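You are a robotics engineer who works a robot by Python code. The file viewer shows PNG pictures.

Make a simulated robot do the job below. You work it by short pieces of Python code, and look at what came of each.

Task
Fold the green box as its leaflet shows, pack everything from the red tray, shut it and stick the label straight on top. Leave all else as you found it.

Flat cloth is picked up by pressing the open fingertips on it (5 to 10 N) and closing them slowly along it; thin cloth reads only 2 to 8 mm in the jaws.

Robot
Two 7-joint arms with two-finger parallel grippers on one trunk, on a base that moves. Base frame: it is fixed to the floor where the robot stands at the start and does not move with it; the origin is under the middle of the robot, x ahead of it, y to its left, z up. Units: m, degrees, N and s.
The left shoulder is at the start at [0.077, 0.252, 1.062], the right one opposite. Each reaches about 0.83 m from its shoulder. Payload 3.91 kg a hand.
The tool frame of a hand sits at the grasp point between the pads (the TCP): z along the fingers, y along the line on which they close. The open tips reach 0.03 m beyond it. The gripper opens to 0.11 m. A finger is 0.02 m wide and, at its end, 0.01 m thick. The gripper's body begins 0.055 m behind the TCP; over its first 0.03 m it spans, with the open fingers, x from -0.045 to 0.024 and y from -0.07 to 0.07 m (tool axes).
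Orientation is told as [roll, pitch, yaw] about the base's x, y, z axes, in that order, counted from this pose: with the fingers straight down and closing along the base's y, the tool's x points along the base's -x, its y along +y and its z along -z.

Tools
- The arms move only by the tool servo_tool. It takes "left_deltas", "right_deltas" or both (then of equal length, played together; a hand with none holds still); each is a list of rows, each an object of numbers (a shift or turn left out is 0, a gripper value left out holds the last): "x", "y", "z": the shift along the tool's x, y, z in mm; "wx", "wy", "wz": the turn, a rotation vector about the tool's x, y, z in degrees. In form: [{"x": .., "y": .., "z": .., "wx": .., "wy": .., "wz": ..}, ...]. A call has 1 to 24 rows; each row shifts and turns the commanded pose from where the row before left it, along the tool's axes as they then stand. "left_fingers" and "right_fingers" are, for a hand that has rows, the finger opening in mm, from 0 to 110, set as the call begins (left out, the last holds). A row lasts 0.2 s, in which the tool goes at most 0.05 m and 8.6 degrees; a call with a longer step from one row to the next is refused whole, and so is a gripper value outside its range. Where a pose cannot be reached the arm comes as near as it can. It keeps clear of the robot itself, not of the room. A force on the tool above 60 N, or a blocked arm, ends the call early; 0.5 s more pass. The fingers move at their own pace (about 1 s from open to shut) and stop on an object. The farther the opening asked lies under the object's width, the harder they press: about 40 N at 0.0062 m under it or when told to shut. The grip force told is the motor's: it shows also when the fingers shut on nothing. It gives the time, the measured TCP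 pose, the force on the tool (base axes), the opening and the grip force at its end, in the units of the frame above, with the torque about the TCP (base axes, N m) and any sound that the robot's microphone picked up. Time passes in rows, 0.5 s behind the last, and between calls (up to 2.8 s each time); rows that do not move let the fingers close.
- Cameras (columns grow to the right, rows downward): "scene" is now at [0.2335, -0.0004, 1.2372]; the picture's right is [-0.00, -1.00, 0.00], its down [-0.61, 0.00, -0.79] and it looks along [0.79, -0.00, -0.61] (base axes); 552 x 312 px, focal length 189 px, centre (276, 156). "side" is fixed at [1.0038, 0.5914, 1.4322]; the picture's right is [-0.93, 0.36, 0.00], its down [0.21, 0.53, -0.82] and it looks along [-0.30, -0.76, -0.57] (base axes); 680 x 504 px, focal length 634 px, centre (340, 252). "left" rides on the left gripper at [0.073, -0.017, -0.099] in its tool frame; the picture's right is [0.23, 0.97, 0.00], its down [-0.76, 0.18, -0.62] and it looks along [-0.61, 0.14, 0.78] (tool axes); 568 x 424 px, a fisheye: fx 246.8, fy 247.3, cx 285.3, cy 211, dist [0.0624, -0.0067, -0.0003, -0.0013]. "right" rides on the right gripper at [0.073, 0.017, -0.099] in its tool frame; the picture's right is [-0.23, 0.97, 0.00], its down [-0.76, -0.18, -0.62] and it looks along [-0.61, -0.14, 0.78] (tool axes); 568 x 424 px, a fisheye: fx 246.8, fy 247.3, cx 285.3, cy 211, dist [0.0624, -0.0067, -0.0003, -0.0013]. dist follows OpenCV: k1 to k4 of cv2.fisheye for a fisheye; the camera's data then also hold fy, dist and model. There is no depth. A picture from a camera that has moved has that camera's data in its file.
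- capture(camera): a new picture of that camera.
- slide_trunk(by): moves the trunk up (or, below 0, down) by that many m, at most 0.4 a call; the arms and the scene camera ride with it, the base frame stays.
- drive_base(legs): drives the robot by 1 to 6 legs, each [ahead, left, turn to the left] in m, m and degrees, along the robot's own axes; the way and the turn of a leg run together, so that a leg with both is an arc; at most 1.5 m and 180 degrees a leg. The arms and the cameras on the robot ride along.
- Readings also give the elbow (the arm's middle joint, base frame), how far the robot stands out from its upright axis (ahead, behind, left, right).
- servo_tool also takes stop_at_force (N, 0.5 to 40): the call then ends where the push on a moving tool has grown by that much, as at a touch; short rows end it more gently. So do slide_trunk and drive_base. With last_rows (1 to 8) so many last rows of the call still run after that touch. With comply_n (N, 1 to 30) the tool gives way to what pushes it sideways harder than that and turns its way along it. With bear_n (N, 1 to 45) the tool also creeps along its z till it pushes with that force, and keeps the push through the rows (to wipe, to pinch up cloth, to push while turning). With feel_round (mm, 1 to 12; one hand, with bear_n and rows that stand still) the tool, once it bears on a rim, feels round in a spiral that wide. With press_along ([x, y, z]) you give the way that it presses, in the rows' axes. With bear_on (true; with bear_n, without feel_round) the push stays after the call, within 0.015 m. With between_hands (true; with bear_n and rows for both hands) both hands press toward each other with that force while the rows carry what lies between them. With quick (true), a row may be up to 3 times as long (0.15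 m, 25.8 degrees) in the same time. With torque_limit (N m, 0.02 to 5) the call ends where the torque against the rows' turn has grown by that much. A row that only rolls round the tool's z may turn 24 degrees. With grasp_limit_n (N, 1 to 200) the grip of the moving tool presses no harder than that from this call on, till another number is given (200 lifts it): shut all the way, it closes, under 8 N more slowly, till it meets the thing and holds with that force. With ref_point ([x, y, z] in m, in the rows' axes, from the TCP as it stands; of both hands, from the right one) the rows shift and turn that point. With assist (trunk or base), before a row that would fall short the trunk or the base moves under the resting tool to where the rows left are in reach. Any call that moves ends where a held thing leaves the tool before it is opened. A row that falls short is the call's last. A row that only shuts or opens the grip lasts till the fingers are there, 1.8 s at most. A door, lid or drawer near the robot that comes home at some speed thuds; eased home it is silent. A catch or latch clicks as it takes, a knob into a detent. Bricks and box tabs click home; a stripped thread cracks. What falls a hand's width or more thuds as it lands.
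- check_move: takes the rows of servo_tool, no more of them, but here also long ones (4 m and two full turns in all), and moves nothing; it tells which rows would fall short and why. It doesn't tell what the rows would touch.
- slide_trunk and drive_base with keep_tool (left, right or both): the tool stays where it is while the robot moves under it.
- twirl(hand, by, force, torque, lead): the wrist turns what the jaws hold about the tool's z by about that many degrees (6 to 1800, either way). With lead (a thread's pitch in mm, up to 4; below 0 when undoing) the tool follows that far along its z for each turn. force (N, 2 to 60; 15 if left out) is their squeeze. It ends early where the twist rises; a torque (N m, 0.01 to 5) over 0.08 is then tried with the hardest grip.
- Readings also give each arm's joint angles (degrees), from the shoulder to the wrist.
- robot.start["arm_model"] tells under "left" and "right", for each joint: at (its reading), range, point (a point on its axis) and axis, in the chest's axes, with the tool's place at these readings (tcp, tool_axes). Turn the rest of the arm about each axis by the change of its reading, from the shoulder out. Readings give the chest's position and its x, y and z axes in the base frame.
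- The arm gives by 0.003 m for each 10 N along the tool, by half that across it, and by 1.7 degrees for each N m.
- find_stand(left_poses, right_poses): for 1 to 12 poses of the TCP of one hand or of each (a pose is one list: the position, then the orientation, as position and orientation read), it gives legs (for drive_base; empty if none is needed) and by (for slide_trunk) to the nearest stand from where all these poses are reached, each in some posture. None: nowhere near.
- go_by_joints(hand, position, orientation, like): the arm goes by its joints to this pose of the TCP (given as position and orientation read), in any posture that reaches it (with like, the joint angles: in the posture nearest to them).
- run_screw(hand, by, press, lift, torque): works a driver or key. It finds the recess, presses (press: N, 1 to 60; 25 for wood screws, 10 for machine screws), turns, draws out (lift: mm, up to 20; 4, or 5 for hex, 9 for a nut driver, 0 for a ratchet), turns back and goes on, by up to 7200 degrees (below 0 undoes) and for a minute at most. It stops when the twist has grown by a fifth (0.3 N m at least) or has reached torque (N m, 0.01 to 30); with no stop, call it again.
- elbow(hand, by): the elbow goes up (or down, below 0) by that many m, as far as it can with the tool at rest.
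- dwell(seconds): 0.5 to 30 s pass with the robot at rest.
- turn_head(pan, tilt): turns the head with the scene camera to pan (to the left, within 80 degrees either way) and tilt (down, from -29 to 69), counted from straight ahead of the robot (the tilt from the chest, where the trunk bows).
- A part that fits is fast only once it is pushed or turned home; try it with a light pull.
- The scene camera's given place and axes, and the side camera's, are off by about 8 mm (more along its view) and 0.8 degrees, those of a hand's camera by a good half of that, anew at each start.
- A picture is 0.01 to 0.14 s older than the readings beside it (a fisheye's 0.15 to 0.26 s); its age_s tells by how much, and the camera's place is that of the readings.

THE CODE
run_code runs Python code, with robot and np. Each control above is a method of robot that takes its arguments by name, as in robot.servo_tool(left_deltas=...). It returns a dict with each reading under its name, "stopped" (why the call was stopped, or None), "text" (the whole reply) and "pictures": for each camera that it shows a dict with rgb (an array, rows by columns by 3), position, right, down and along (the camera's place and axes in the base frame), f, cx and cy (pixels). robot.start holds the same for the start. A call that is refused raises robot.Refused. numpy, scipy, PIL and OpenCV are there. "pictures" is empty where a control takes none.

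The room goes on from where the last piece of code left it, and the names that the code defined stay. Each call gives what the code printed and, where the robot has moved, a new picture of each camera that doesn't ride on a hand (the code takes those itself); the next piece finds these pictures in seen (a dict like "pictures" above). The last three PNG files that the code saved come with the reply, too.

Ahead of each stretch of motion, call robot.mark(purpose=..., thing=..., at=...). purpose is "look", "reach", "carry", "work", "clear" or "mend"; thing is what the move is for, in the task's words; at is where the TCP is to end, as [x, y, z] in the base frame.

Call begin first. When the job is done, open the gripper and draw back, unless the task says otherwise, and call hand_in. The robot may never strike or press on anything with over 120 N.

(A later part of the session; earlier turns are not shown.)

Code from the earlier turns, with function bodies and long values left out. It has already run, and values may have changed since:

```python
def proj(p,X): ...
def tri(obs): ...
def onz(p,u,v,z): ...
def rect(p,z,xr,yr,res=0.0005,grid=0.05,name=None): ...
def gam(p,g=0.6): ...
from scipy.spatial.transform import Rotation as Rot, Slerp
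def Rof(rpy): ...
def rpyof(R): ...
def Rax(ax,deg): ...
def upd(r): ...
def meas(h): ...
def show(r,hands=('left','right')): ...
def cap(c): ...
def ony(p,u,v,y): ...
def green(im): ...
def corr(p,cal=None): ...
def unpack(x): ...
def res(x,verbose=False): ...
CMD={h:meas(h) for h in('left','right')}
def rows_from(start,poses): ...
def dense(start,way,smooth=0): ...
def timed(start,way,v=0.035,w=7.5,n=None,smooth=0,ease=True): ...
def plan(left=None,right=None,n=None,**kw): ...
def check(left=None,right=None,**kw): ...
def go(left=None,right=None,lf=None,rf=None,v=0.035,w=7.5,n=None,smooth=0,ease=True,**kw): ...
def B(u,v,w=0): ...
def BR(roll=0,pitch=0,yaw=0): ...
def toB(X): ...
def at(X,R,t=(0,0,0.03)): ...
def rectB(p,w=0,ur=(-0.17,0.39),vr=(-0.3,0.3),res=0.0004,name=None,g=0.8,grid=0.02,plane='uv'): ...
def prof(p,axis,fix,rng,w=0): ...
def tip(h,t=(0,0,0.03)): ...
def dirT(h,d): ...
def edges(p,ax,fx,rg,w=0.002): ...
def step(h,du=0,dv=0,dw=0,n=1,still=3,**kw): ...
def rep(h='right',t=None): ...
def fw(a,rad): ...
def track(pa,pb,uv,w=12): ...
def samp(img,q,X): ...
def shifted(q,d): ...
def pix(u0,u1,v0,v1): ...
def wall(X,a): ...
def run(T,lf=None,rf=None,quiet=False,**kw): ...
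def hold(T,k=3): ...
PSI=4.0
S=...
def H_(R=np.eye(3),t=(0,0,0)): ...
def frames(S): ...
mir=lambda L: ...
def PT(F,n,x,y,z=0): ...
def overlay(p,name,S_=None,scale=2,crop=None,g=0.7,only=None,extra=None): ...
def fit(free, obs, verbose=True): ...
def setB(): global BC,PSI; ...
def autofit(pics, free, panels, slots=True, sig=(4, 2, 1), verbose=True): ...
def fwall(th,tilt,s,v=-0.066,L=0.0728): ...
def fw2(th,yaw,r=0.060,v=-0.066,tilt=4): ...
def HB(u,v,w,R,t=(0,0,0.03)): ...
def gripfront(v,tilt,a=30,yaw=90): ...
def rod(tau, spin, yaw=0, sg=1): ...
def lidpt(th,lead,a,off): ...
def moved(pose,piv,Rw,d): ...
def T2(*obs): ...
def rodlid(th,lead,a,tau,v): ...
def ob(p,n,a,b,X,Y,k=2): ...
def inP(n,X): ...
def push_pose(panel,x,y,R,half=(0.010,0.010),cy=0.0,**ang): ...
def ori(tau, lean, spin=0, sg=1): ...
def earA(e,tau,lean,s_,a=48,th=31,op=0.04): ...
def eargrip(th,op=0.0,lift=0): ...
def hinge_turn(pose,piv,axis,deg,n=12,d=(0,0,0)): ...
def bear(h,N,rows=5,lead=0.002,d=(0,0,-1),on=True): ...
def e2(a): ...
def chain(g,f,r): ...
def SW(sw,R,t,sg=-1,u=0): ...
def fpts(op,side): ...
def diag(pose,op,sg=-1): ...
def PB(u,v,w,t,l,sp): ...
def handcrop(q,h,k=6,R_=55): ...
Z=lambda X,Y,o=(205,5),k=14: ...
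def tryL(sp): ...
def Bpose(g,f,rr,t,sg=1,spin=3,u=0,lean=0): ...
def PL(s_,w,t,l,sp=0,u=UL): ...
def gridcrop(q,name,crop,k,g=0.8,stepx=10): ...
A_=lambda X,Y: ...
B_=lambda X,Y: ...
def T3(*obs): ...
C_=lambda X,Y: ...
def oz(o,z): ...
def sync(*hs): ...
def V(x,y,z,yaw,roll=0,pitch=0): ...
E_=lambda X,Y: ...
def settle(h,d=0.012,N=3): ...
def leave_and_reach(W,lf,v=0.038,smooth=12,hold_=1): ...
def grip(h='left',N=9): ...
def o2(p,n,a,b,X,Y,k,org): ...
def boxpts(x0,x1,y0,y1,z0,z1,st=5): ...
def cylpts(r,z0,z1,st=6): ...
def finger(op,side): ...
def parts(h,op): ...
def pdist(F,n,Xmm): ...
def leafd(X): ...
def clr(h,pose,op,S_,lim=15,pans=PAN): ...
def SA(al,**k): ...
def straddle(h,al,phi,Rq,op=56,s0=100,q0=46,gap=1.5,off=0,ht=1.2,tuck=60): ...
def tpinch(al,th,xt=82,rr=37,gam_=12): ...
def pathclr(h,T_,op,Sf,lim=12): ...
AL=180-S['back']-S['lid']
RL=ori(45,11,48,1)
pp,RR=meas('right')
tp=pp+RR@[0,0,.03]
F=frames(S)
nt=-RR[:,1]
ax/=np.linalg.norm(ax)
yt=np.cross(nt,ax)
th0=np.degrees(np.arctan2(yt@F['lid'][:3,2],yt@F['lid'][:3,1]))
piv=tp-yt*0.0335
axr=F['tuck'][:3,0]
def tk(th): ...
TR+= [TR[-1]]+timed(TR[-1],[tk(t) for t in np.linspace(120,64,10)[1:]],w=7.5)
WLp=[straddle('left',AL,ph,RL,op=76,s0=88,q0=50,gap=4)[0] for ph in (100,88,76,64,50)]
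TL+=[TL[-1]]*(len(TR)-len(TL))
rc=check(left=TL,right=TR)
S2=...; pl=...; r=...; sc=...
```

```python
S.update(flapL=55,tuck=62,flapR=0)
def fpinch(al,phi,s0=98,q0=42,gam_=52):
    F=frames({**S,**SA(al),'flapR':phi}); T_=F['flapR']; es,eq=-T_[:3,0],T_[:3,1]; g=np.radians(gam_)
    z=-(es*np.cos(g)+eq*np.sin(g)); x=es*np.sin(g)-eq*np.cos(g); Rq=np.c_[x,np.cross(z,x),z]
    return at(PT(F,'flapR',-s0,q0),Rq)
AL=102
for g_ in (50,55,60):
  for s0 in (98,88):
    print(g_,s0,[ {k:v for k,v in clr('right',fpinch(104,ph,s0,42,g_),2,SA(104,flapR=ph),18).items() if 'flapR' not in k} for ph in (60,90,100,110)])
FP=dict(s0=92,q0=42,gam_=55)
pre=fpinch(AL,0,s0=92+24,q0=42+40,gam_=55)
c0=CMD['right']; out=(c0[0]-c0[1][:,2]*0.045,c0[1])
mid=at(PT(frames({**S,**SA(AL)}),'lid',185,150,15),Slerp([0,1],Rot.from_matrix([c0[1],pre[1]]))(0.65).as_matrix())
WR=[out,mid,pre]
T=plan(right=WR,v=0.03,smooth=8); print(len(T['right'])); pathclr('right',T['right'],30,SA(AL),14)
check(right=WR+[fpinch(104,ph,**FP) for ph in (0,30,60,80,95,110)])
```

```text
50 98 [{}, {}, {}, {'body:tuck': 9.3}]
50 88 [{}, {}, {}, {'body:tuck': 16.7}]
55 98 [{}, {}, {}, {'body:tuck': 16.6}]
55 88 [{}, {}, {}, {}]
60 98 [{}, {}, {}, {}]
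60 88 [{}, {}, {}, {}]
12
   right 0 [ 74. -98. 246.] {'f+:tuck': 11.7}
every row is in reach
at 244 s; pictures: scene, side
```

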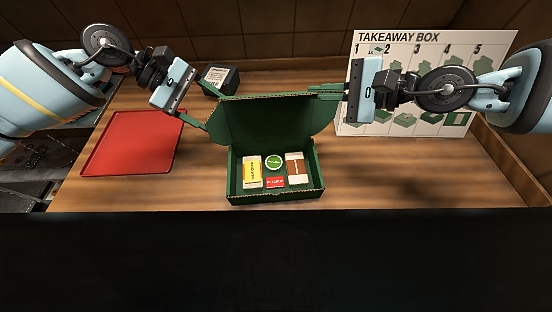

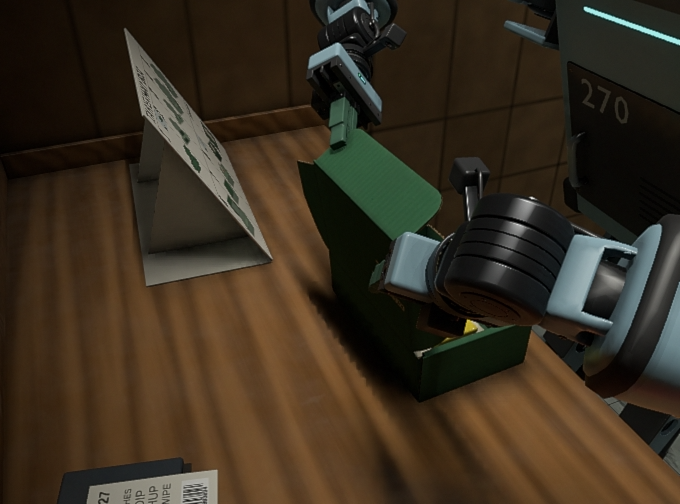

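```python
out=(c0[0]+Rax([0,0,1],PSI)@np.array([0,-0.04,0]),c0[1])
WR=[out,mid,pre]
T=plan(right=WR,v=0.03,smooth=8); pathclr('right',T['right'],30,SA(AL),12)
rc=check(right=WR)
if 'every row' in rc['text']:
    robot.mark(purpose='reach',thing='right dust flap',at=list(np.round(pre[0],3)))
    T['right']=[CMD['right']]*2+T['right']
    r=run(T,rf=30)
    sc=cap('scene'); pl=cap('left'); pr=cap('right'); S2={**S,**SA(AL)}
    overlay(sc,'a.png',S2,5,(185,70,345,215)); overlay(pl,'b.png',S2,1.6); overlay(pr,'c.png',S2,1.6)
```

```text
every row is in reach
  err right [ 2.5 -0.7  0.6] [-0.3  0.1  0.3]
t 247.2 stopped: None
  right [0.7883, -0.2018, 1.0544] [-20.3, 52.9, -101.9] F [0.1, -0.5, -0.2] T [0.02, 0.02, 0.01] open 0.0299 0.1 q [114.4, 49.7, -109.0, 83.3, -26.1, 66.9, -75.8] elb [0.555, -0.4884, 1.2282]
  >> right joints allow a turn about the tool's z of: [270.0, -110.0]
  >> stops so far: 1, the hardest at 61 N
at 247 s; pictures: scene, side, a.png, b.png, c.png
```

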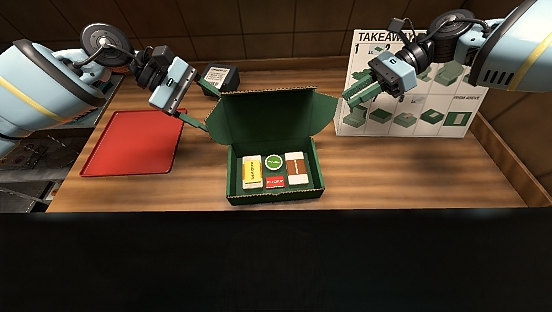

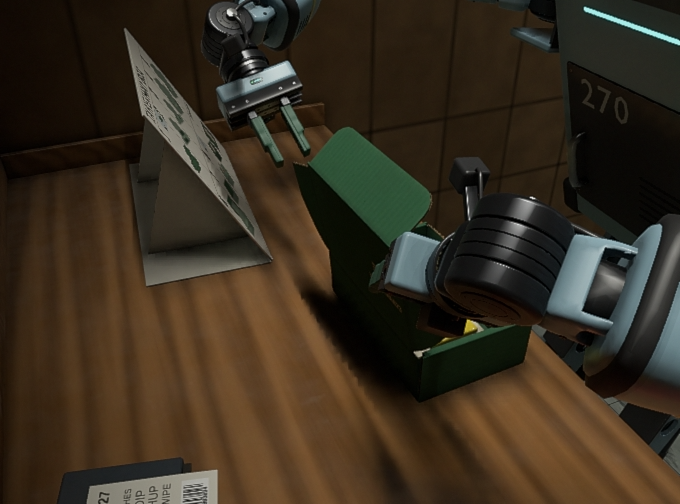

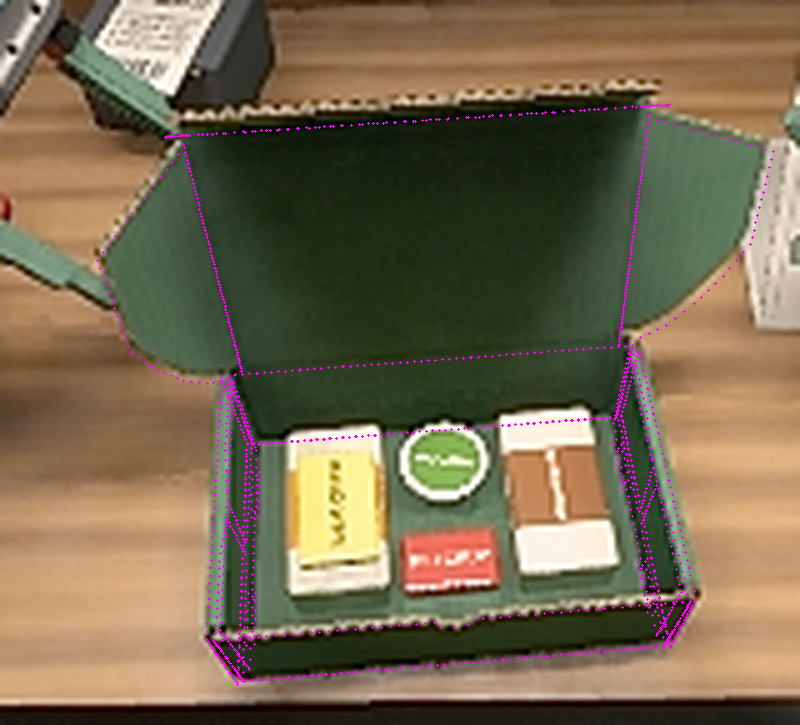

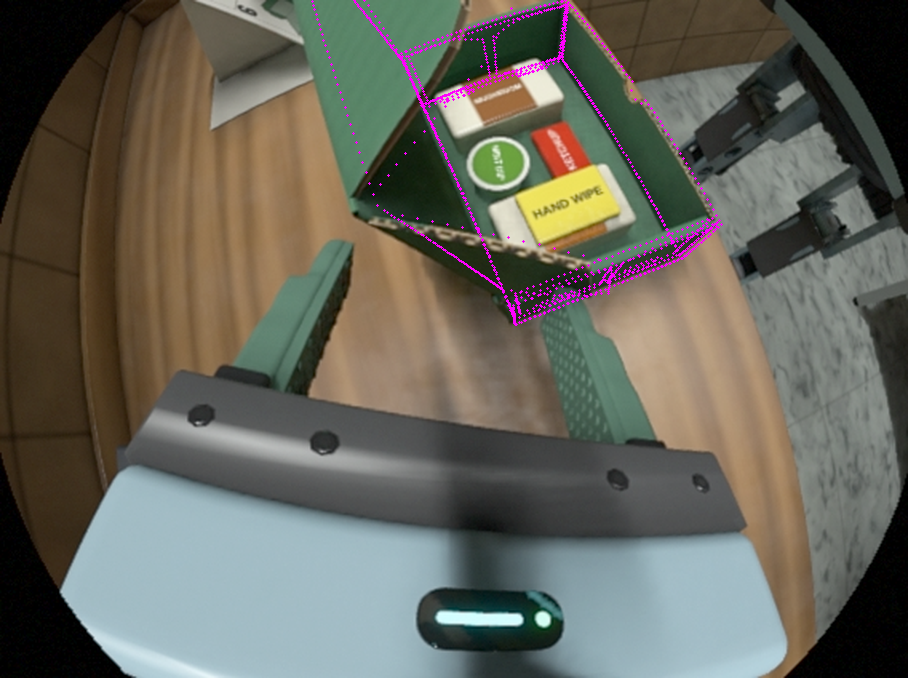

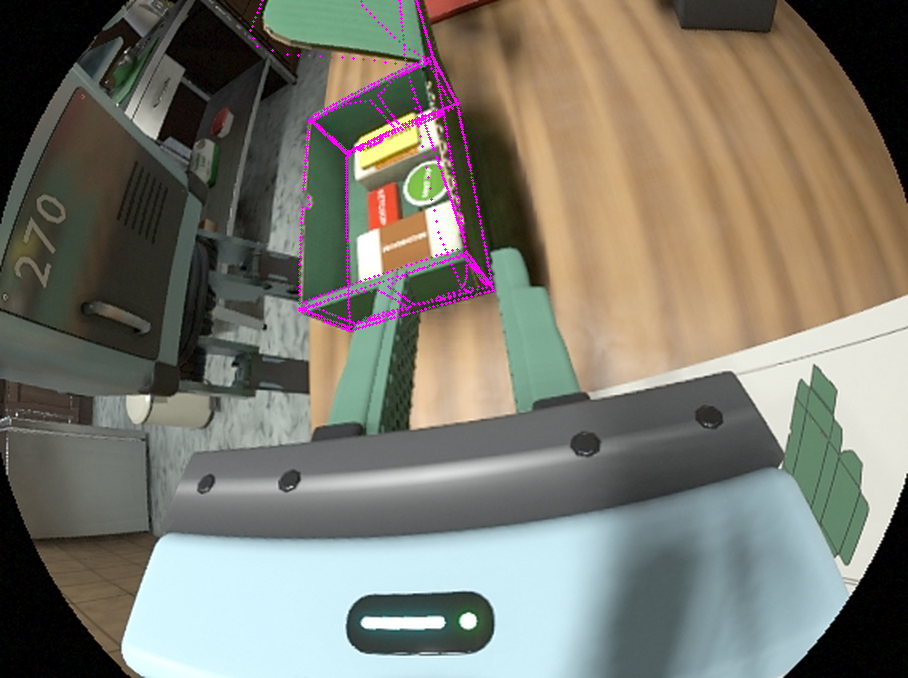

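```python
sd=cap('side')
A=(5,(185,70)); E=(1.6,(0,0))
obs=[o2(pl,'lid',-108.7,149,356,213,*E),o2(pl,'flapL',121,64.3,590,268,*E),o2(pl,'front',120,73,716,222,*E),
 o2(pr,'flapR',-121,64.3,453,226,*E),o2(pr,'front',-120,73,302,309,*E),o2(pr,'base',77,-121,493,290,*E),o2(pr,'front',120,73,311,121,*E),
 o2(sc,'tuck',0,66.5,418,100,*A),o2(sc,'flapR',-121,64.3,765,146,*A),o2(sc,'flapL',121,64.3,104,256,*A),o2(sc,'front',120,73,208,636,*A),o2(sc,'front',-120,73,698,592,*A),
 ob(sd,'flapR',-121,64.3,294,163,1),ob(sd,'lid',108.7,149,308,163,1),ob(sd,'base',77,121,421,402,1),ob(sd,'front',120,73,533,317,1)]
fit(['x','y','psi','lid','tuck','flapL','flapR'],obs); setB(); AL=180-S['back']-S['lid']; print(AL)
overlay(sd,'a.png',S,3,(270,110,550,420)); overlay(pr,'b.png',S,3,(140,0,400,290))
```

```text
{'x': np.float64(0.6651), 'y': np.float64(0.0047), 'psi': np.float64(4.4969), 'lid': np.float64(-11.6004), 'tuck': np.float64(60.4363), 'flapL': np.float64(54.9324), 'flapR': np.float64(0.4516)} res [ 0.3  1.9  1.7  0.1  1.8  1.   1.   2.6 -0.8  1.7  2.3  0.5 -0.2 -1.6  0.6 -0.   1.1 -0.5 -0.9 -1.6  0.4  0.2  0.1  0.7  0.3 -1.9 -0.7  0.4 -2.3
 -0.1  0.3  0.4]
104.04101684031875
at 247 s; pictures: a.png, b.png
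```

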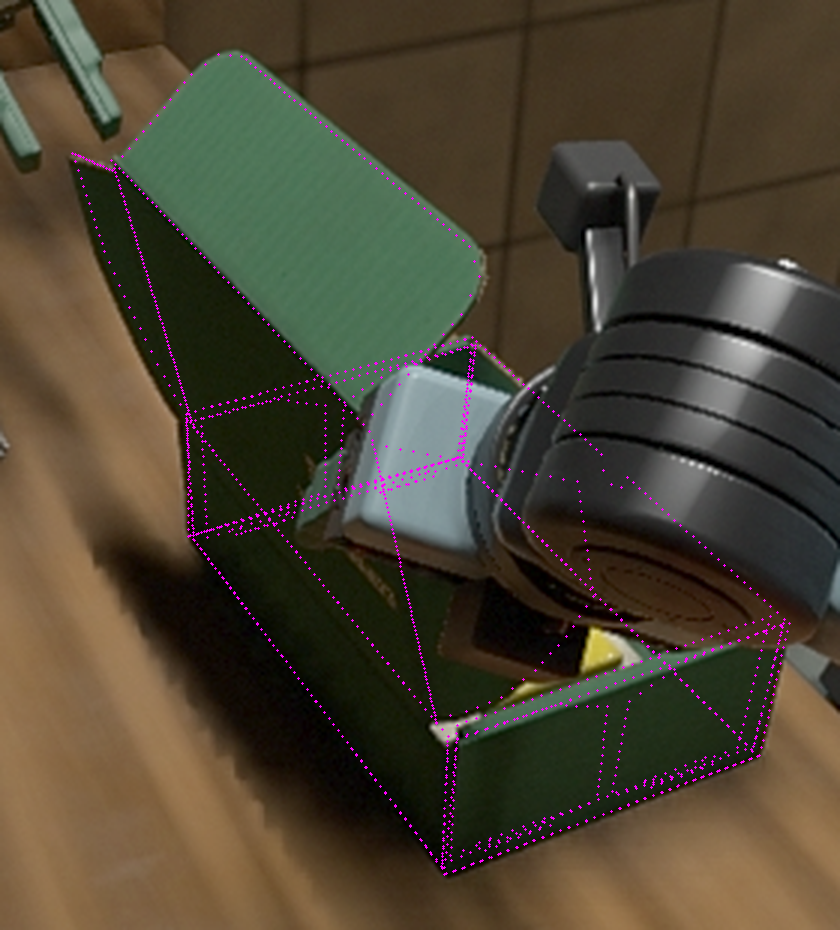

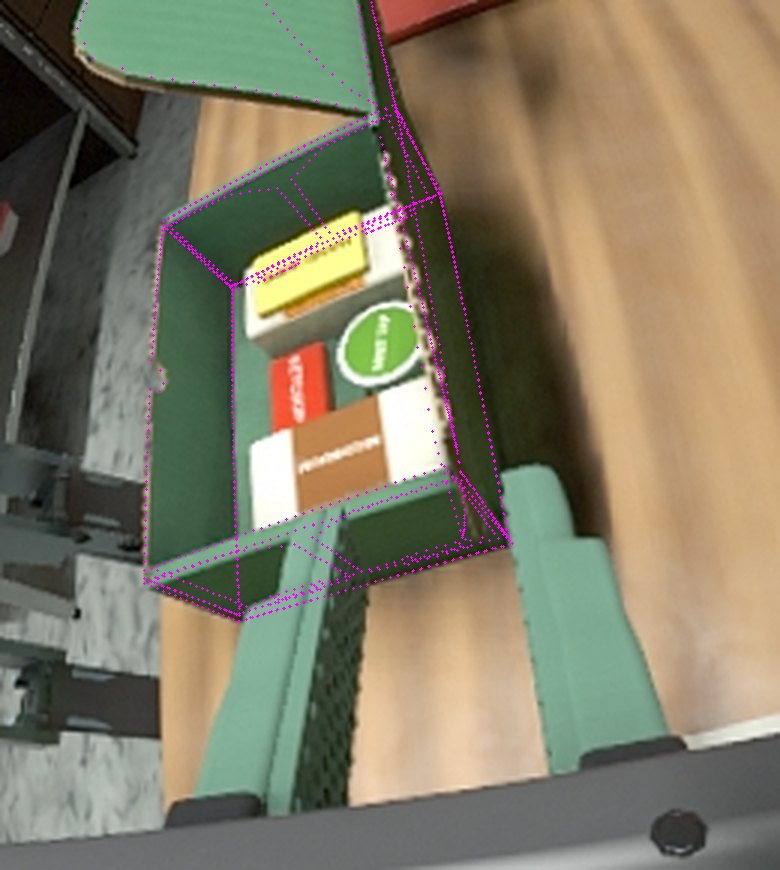

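```python
inn=fpinch(AL,0.4,**FP); inn=(inn[0]+np.array([-0.0015,0,0]),inn[1])
rc=check(right=[inn]+[fpinch(AL,ph,**FP) for ph in (30,60,80,95,110)])
if 'every row' in rc['text']:
    robot.mark(purpose='reach',thing='right dust flap',at=list(np.round(inn[0],3)))
    r=go(right=[inn],v=0.02,rf=22)
    if not r['stopped'] and np.linalg.norm(r['right_contact_force'])<4:
        r=upd(robot.servo_tool(right_deltas=[{}],right_fingers=0,grasp_limit_n=40)); show(r,('right',))
    pr=cap('right'); overlay(pr,'a.png',S,1.6,only=['lid','tuck','flapL','flapR'])
    pp,RR=meas('right'); print(inP('flapR',pp+RR@[0,0,.03]))
```

```text
every row is in reach
  err right [ 3.  -1.2 -0.5] [-0.6  0.2  0.5]
t 248.3 stopped: None
  right [0.7854, -0.163, 1.0291] [-23.5, 51.9, -104.5] F [0.3, 0.4, -1.1] T [0.03, 0.04, -0.01] open 0.0223 0.0 q [112.9, 45.4, -110.9, 84.3, -25.2, 61.9, -74.2] elb [0.5708, -0.4682, 1.222]
  >> right joints allow a turn about the tool's z of: [270.0, -110.0]
  >> stops so far: 1, the hardest at 61 N
t 249.0 stopped: None
  right [0.7855, -0.1631, 1.0288] [-23.4, 51.8, -104.5] F [0.3, -1.0, 0.6] T [0.0, -0.09, -0.06] open 0.0019 39.9 q [112.9, 45.5, -110.9, 84.4, -25.3, 61.7, -74.3] elb [0.5721, -0.4707, 1.2215]
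  >> right joints allow a turn about the tool's z of: [270.0, -110.0]
  >> stops so far: 1, the hardest at 61 N
[-91.3  43.7  -1.5]
at 249 s; pictures: scene, side, a.png
```

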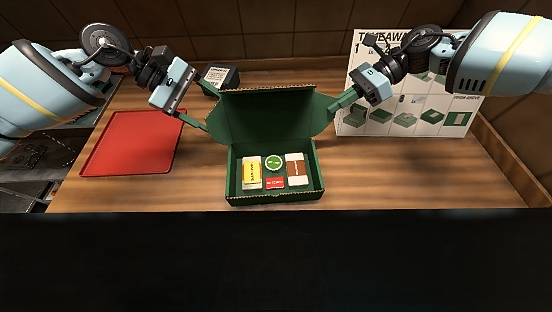

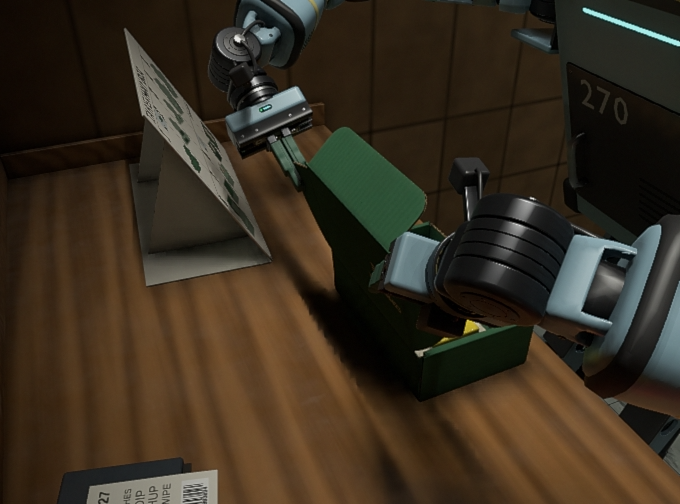

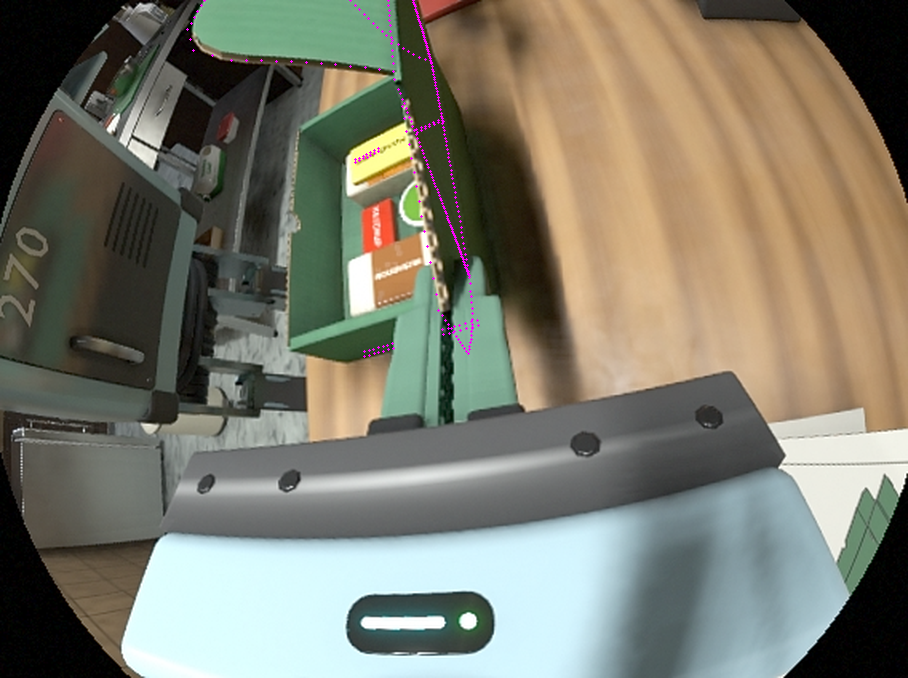

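```python
FP2=dict(s0=90.3,q0=43.2,gam_=55)
WRp=[fpinch(AL,ph,**FP2) for ph in np.linspace(8,110,14)]
WRp=[(a+np.array([-0.0015*max(0,1-i/5),0,0]),b) for i,(a,b) in enumerate(WRp)]
robot.mark(purpose='work',thing='right dust flap',at=list(np.round(WRp[-1][0],3)))
r=run(hold(plan(right=WRp,w=6.5),1))
sc=cap('scene'); pl=cap('left'); pr=cap('right'); S2={**S,'flapR':110}
overlay(sc,'a.png',S2,5,(185,70,345,215)); overlay(pl,'b.png',S2,1.6); overlay(pr,'c.png',S2,1.6)
```

```text
err right [2.1 0.2 0.5] [-0.1 -0.3 -0.2]
t 253.3 stopped: None
  right [0.7174, -0.0769, 1.0438] [6.4, 41.9, 169.1] F [0.0, -1.7, 5.1] T [0.39, -0.18, -0.11] open 0.0019 40.1 q [126.6, 15.1, -113.2, 123.3, -117.6, 91.5, 123.6] elb [0.6349, -0.3131, 1.309]
  >> right joints allow a turn about the tool's z of: [60.0, -260.0]
  >> stops so far: 1, the hardest at 61 N
at 253 s; pictures: scene, side, a.png, b.png, c.png
```

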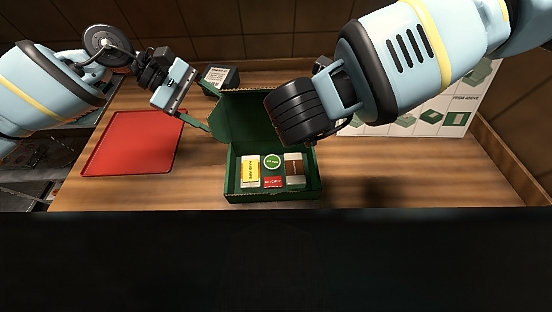

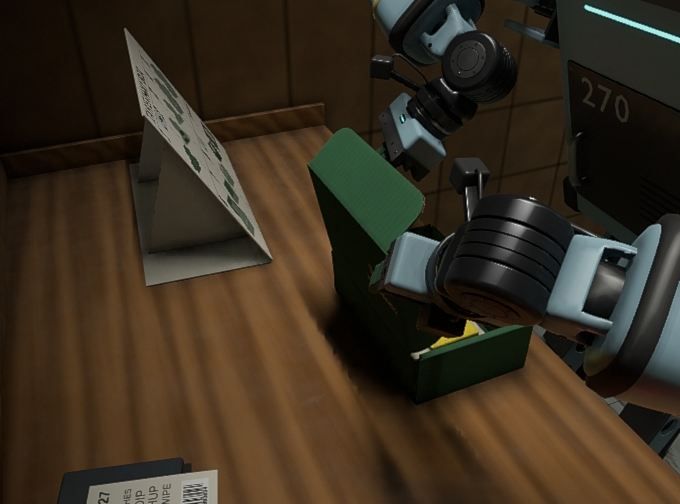

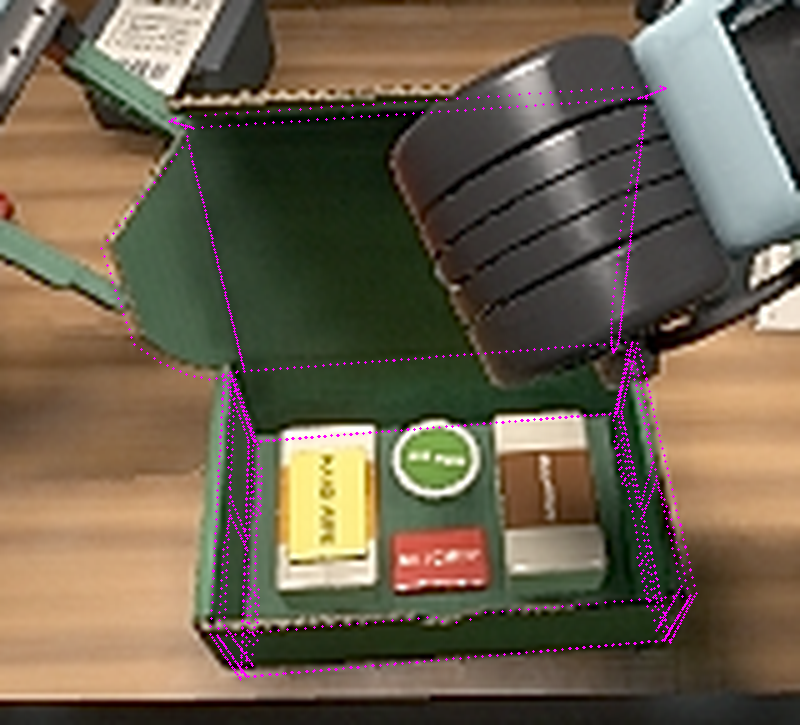

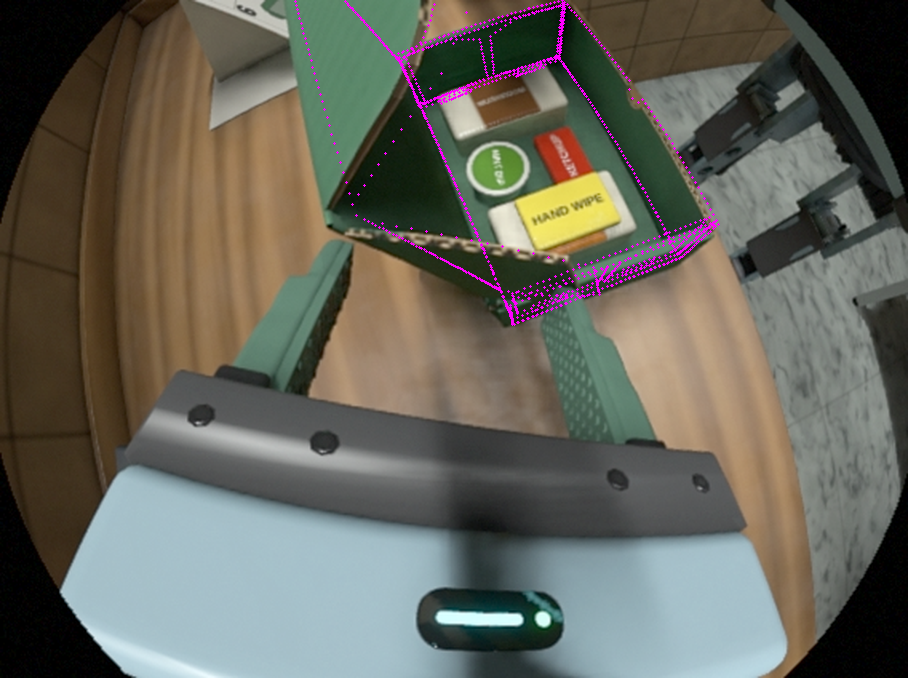

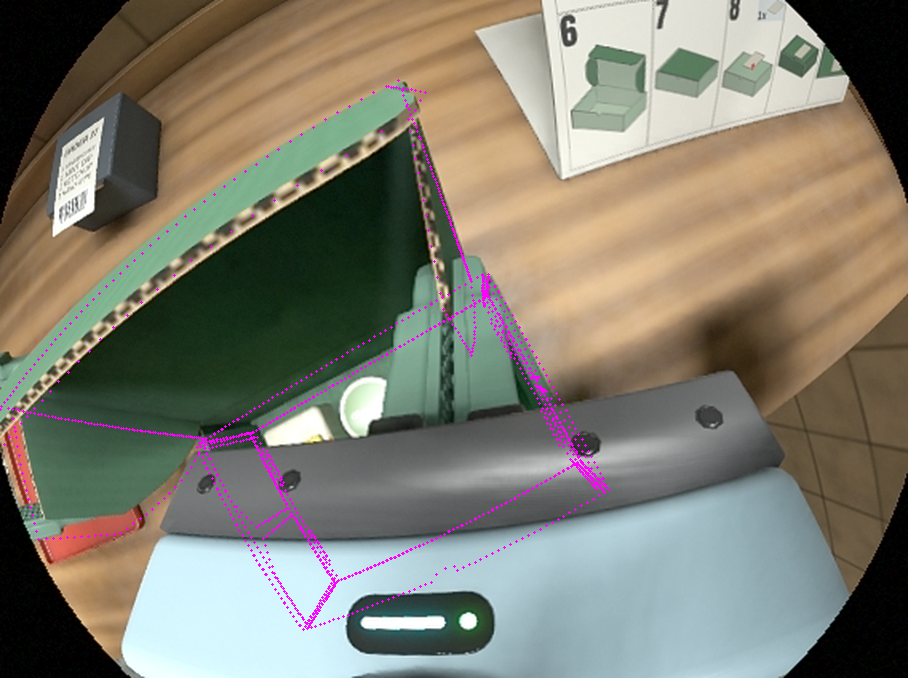

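```python
WRb=[fpinch(AL,ph,s0=91.0,q0=43.2,gam_=55) for ph in np.linspace(102,56,7)]
S.update(psi=2.5); 
# keep the right crease where it was while the yaw estimate changes
Fa=frames({**S,'psi':4.4969}); Fb=frames(S); d=PT(Fa,'lid',108.7,90)-PT(Fb,'lid',108.7,90); S['x']+=d[0]; S['y']+=d[1]; setB(); S['flapR']=54
RRs=ori(45,13,48,-1)
stR=straddle('right',AL,54,RRs,op=76,s0=92,q0=50,gap=4,off=6)[0]
e0=WRb[-1]; F=frames(S); eq=F['flapR'][:3,1]; nf=F['flapR'][:3,2]; es=-F['flapR'][:3,0]
sl=Slerp([0,1],Rot.from_matrix([e0[1],RRs])); fo=np.array([0,-0.043,0.03])   # tip of the finger that will push
print(inP('flapR',e0[0]+e0[1]@fo),inP('flapR',stR[0]+stR[1]@fo))
def ftip(s_,q_,z_,k): Rq=sl(k).as_matrix(); return at(PT(F,'flapR',-s_,q_,z_),Rq,fo)
WR2=[ftip(100,70,36,0.12),ftip(105,92,8,0.45),ftip(102,82,-22,0.8),stR]
T2_=timed(e0,WR2,v=0.03,smooth=8); print(len(T2_)); pathclr('right',T2_,76,{},14)
check(right=WRb+WR2)
```

```text
[-90.9  43.1  43.1] [-87.1  46.7 -15.7]
13
   right 10 [  99. -152.  187.] {'f-:flapR': 12.4}
   right 11 [ 105. -136.  180.] {'f-:flapR': 8.0}
   right 12 [ 109. -129.  177.] {'f-:flapR': 7.2}
every row is in reach
at 253 s; pictures: scene, side
```

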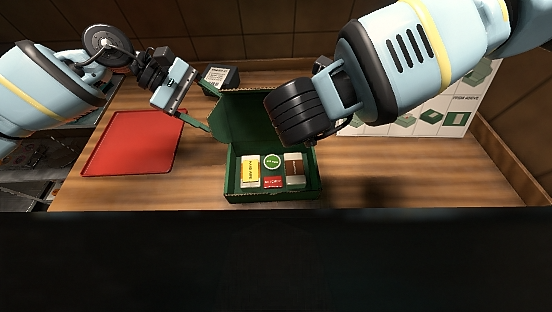

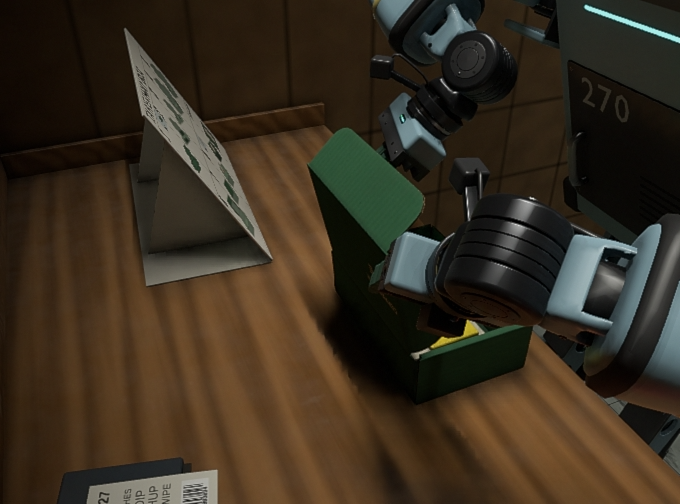

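```python
robot.mark(purpose='work',thing='right dust flap',at=list(np.round(WRb[-1][0],3)))
r=go(right=WRb,w=7.5)
if not r['stopped']:
    robot.mark(purpose='reach',thing='lid and right dust flap',at=list(np.round(stR[0],3)))
    T=plan(right=WR2,v=0.03,smooth=8); T['right']=[CMD['right']]*2+T['right']
    r=run(T,rf=76)
sc=cap('scene'); pl=cap('left'); pr=cap('right'); sd=cap('side')
overlay(sc,'a.png',S,5,(185,70,345,215)); overlay(pl,'b.png',S,1.6); overlay(pr,'c.png',S,1.6)
```

```text
err right [1.8 0.5 1.1] [0.  0.  0.4]
t 255.5 stopped: None
  right [0.7293, -0.1369, 1.0432] [-10.7, 42.8, -149.2] F [-1.0, 1.7, -1.6] T [0.11, 0.08, -0.02] open 0.0019 40.2 q [130.5, 52.8, -123.2, 130.5, -122.6, 34.4, 60.5] elb [0.5309, -0.5, 1.2851]
  >> right joints allow a turn about the tool's z of: [120.0, -260.0]
  >> stops so far: 1, the hardest at 61 N
  err right [ 3.8 -0.8  1.2] [-0.6  0.3  0.3]
t 260.3 stopped: None
  right [0.7921, -0.137, 1.0495] [22.3, 41.3, -42.3] F [0.5, 0.2, 0.2] T [0.04, -0.03, 0.02] open 0.0758 0.1 q [110.3, 42.3, -98.6, 85.6, -43.3, 66.0, -98.9] elb [0.5875, -0.4551, 1.2194]
  >> right joints allow a turn about the tool's z of: [300.0, -80.0]
  >> stops so far: 1, the hardest at 61 N
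at 260 s; pictures: scene, side, a.png, b.png, c.png
```

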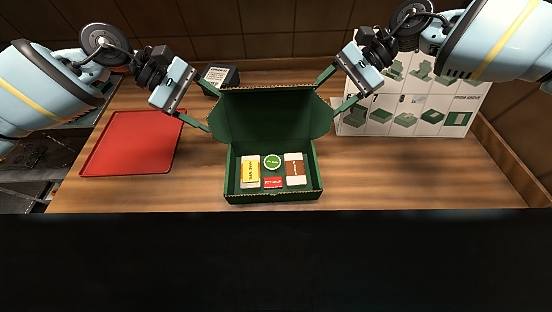

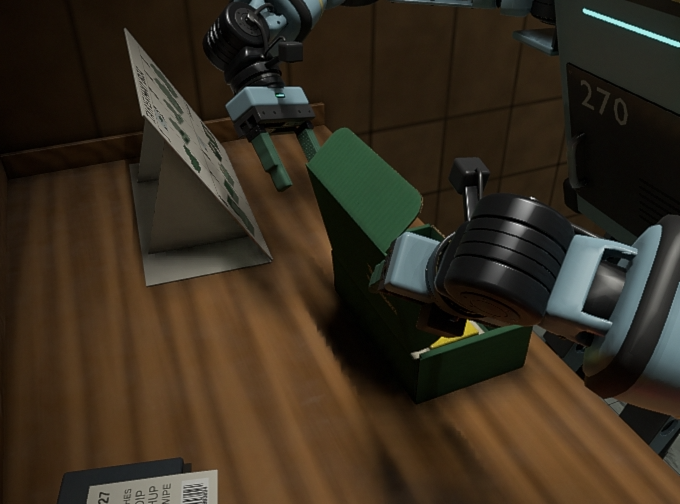

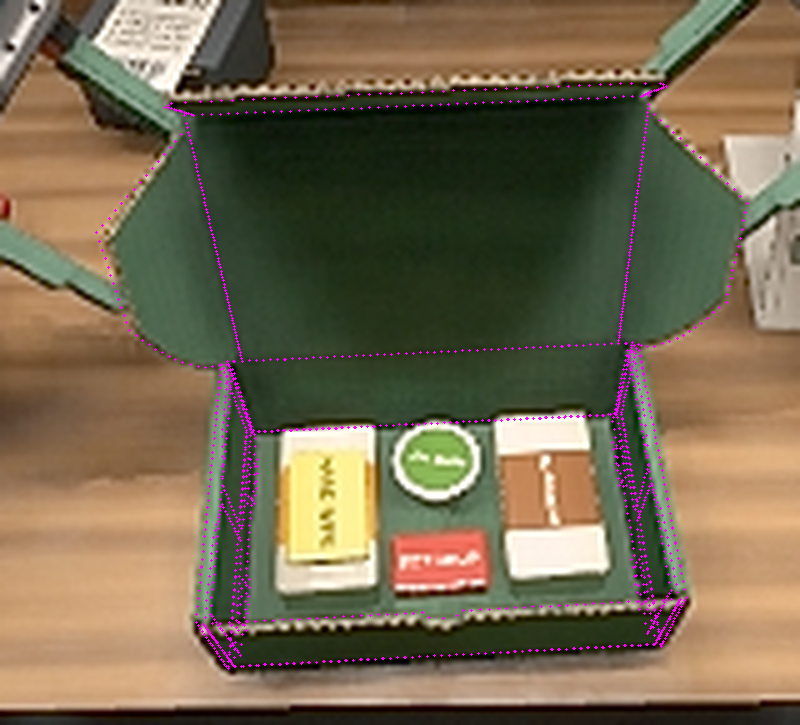

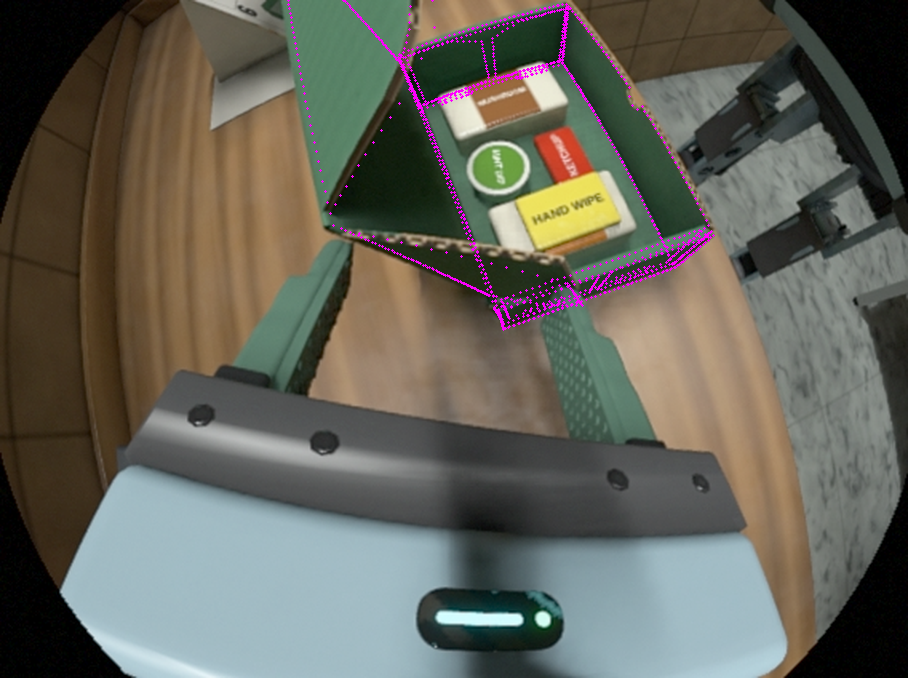

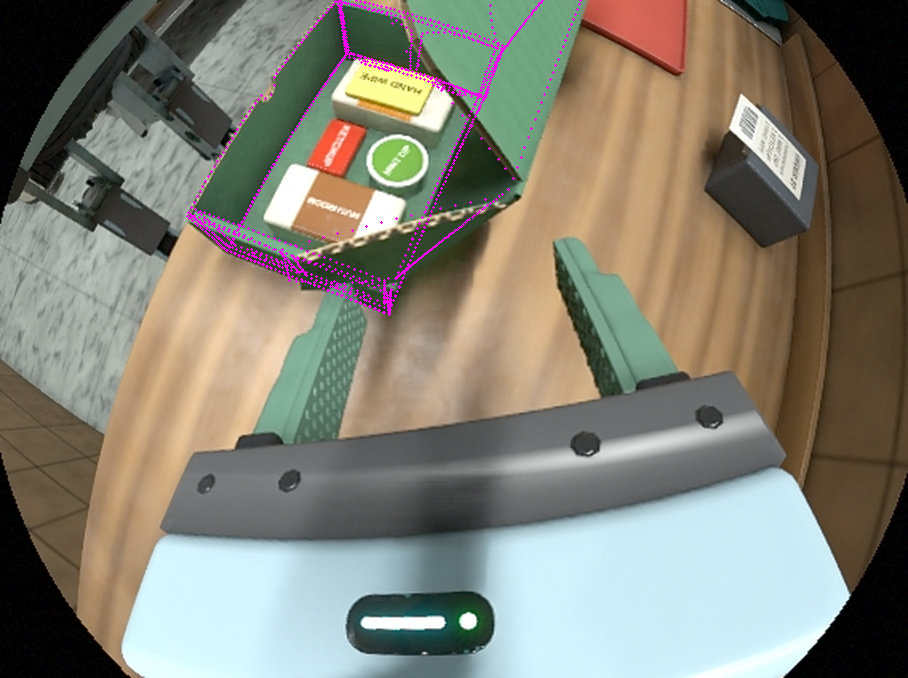

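```python
def swing(h,al,phi):
    sg=1 if h=='left' else -1
    k=np.clip((104-al)/62,0,1)
    return straddle(h,al,phi,ori(45-3*k,12-26*k,48,sg),op=76,s0=90+12*k,q0=48,gap=1.0)
SW=[(104,60),(103,72),(101,84),(96,93),(88,95),(80,95),(72,95),(64,95),(56,94),(49,93),(42,92),(36,91)]
for al,ph in SW:
    ps,q,g,rb=swing('left',al,ph); ps2=swing('right',al,ph)[0]
    print(al,ph,'q',round(q,1),'gap',round(g,1),np.round(rb),clr('left',ps,76,SA(al,flapL=ph,flapR=ph,tuck=60),12), {k:v for k,v in clr('right',ps2,76,SA(al,flapL=ph,flapR=ph,tuck=60),12).items() if 'leaf' in k})
check(left=[swing('left',*a)[0] for a in SW],right=[swing('right',*a)[0] for a in SW])
```

```text
104 60 q 48 gap 15.7 [139.  -4.] {'f+:flapL': 1.2} {}
103 72 q 48 gap 10.1 [137. -12.] {'f+:flapL': 1.2, 'f-:lid': 11.2, 'f-:tuck': 11.7, 'f-:flapL': 12.0} {}
101 84 q 48 gap 7.9 [135. -22.] {'f+:flapL': 1.2, 'f-:lid': 9.0, 'f-:tuck': 9.1} {}
96 93 q 48 gap 8.9 [131. -31.] {'f+:flapL': 1.2, 'f-:lid': 10.1, 'f-:tuck': 11.2} {}
88 95 q 48 gap 11.3 [125. -35.] {'f+:flapL': 1.2} {}
80 95 q 48 gap 13.4 [120. -37.] {'f+:flapL': 1.2} {}
72 95 q 48 gap 15.0 [115. -38.] {'f+:flapL': 1.2} {}
64 95 q 48 gap 16.1 [111. -39.] {'f+:flapL': 1.2} {}
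56 94 q 48 gap 16.7 [106. -38.] {'f+:flapL': 1.2} {}
49 93 q 48 gap 16.9 [102. -38.] {'f+:flapL': 1.2} {}
42 92 q 48 gap 16.8 [ 98. -37.] {'f+:flapL': 1.2} {}
36 91 q 48 gap 16.1 [ 90. -36.] {'f+:flapL': 1.2, 'f+:topL': 9.4, 'f+:outL': 9.4} {}
every row is in reach
at 260 s; pictures: scene, side
```

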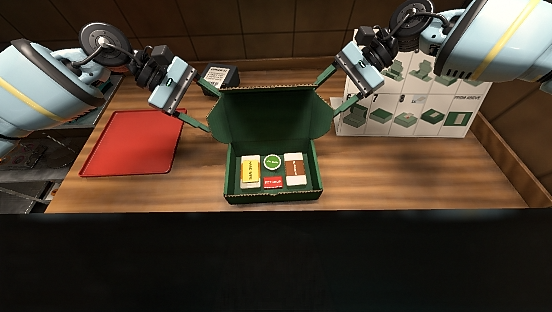

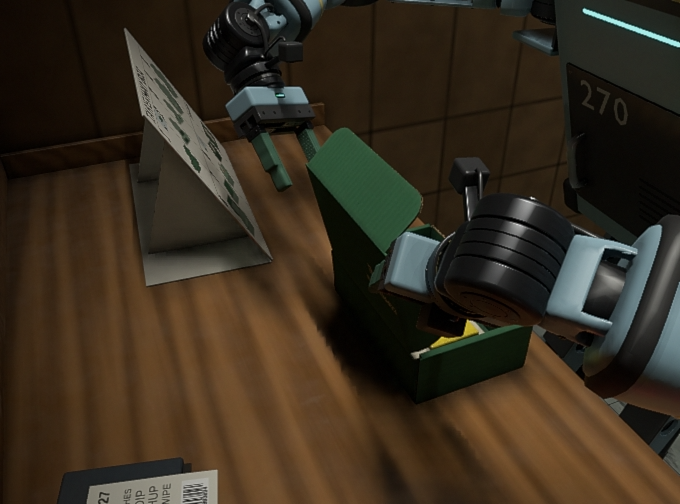

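```python
OP=56
def swing(h,al,phi):
    sg=1 if h=='left' else -1
    k=np.clip((104-al)/62,0,1)
    return straddle(h,al,phi,ori(45-3*k,12-26*k,48,sg),op=OP,s0=92+10*k,q0=52,gap=0.5 if al<100 else 2.5)
for al,ph in SW:
    ps,q,g,rb=swing('left',al,ph)
    print(al,ph,'q',round(q,1),'gap',round(g,1),np.round(rb),clr('left',ps,OP,SA(al,flapL=ph,flapR=ph,tuck=60),12))
check(left=[swing('left',*a)[0] for a in SW],right=[swing('right',*a)[0] for a in SW])
```

```text
104 60 q 46.5 gap 2.5 [131.   5.] {'f+:flapL': 1.2, 'f-:lid': 4.1, 'f-:flapL': 4.1}
103 72 q 40.7 gap 2.5 [129.  -5.] {'f+:flapL': 1.2, 'f-:lid': 3.7, 'f-:flapL': 3.8}
101 84 q 38.5 gap 2.5 [127. -13.] {'f+:flapL': 1.2, 'f-:lid': 3.7, 'f-:tuck': 8.8, 'f-:flapL': 3.7}
96 93 q 41.1 gap 0.5 [124. -21.] {'f+:flapL': 1.2, 'f-:lid': 1.7, 'f-:tuck': 5.9, 'f-:flapL': 3.6}
88 95 q 42.9 gap 0.5 [119. -25.] {'f+:flapL': 1.2, 'f-:lid': 1.7, 'f-:tuck': 7.8, 'f-:flapL': 5.6}
80 95 q 44.4 gap 0.5 [115. -27.] {'f+:flapL': 1.2, 'f-:lid': 1.7, 'f-:tuck': 10.8, 'f-:flapL': 7.9}
72 95 q 45.6 gap 0.5 [112. -28.] {'f+:flapL': 1.2, 'f-:lid': 1.7, 'f-:flapL': 10.3}
64 95 q 46.4 gap 0.5 [108. -29.] {'f+:flapL': 1.2, 'f-:lid': 1.7}
56 94 q 46.9 gap 0.5 [105. -28.] {'f+:flapL': 1.2, 'f-:lid': 1.7}
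49 93 q 47.1 gap 0.5 [102. -28.] {'f+:flapL': 1.2, 'f-:lid': 1.7}
42 92 q 46.9 gap 0.5 [ 99. -27.] {'f+:flapL': 1.2, 'f-:lid': 1.7}
36 91 q 46.5 gap 0.5 [ 93. -26.] {'f+:flapL': 1.2, 'f+:topL': 10.5, 'f+:outL': 10.5, 'f-:lid': 1.7}
every row is in reach
at 260 s; pictures: scene, side
```

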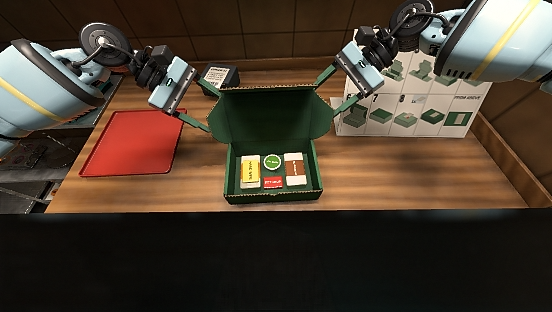

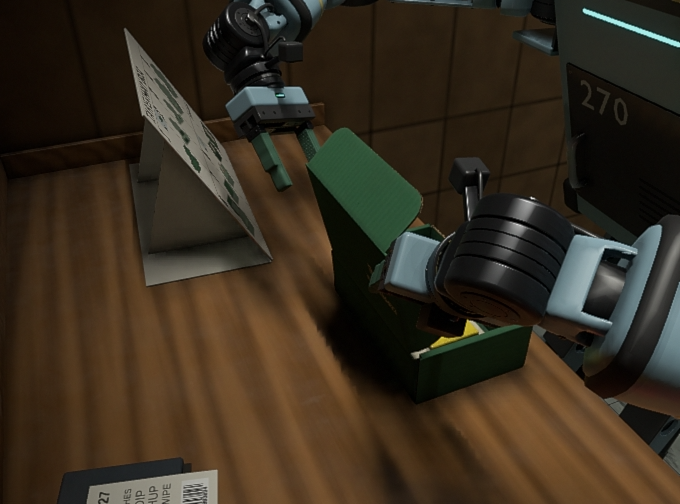

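```python
OP=59
def swing(h,al,phi):
    sg=1 if h=='left' else -1
    k=np.clip((104-al)/62,0,1)
    return straddle(h,al,phi,ori(45-3*k,12-26*k,48,sg),op=OP,s0=92+10*k,q0=53,gap=0.5 if al<95 else 5)
WL_=[swing('left',*a)[0] for a in SW[:7]]; WR_=[swing('right',*a)[0] for a in SW[:7]]
WR_=[(a+np.array([-0.0015,0.0005,0]),b) for a,b in WR_]
robot.mark(purpose='work',thing='lid with both dust flaps',at=list(np.round(WL_[-1][0],3)))
TL=[];TR=[];cl,cr=CMD['left'],CMD['right']
for a,b in zip(WL_,WR_):
    TL+=timed(cl,[a],n=2,ease=False); TR+=timed(cr,[b],n=2,ease=False); cl,cr=a,b
print(len(TL),len(TR))
r=run(hold({'left':TL,'right':TR},1),lf=OP,rf=OP)
S2={**S,**SA(72,flapL=95,flapR=95)}
sc=cap('scene'); pl=cap('left'); pr=cap('right'); sd=cap('side')
overlay(sc,'a.png',S2,5,(185,70,345,215)); overlay(pl,'b.png',S2,1.6); overlay(pr,'c.png',S2,1.6)
```

```text
14 14
  err left [ 1.6 -0.9  0.2] [0.1 0.2 0.2]
  err right [ 4.6 -2.   0.2] [-0.4  0.1  0.5]
t 263.7 stopped: None
  left [0.6965, 0.1262, 1.0325] [-33.2, 29.7, 41.2] F [0.0, 0.6, 1.0] T [0.04, -0.02, -0.06] open 0.0596 0.8 q [81.5, 55.4, -66.5, 120.4, -82.1, 59.6, -72.7] elb [0.5151, 0.5084, 1.1312]
  right [0.7082, -0.1089, 1.0325] [33.0, 29.5, -35.6] F [0.4, -1.2, 0.8] T [0.0, 0.0, -0.04] open 0.059 0.9 q [114.4, 51.3, -105.9, 115.2, -62.3, 42.8, -87.0] elb [0.5483, -0.4967, 1.2309]
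  >> left joints allow a turn about the tool's z of: [100.0, -250.0]
  >> right joints allow a turn about the tool's z of: [300.0, -90.0]
  >> stops so far: 1, the hardest at 61 N
at 264 s; pictures: scene, side, a.png, b.png, c.png
```

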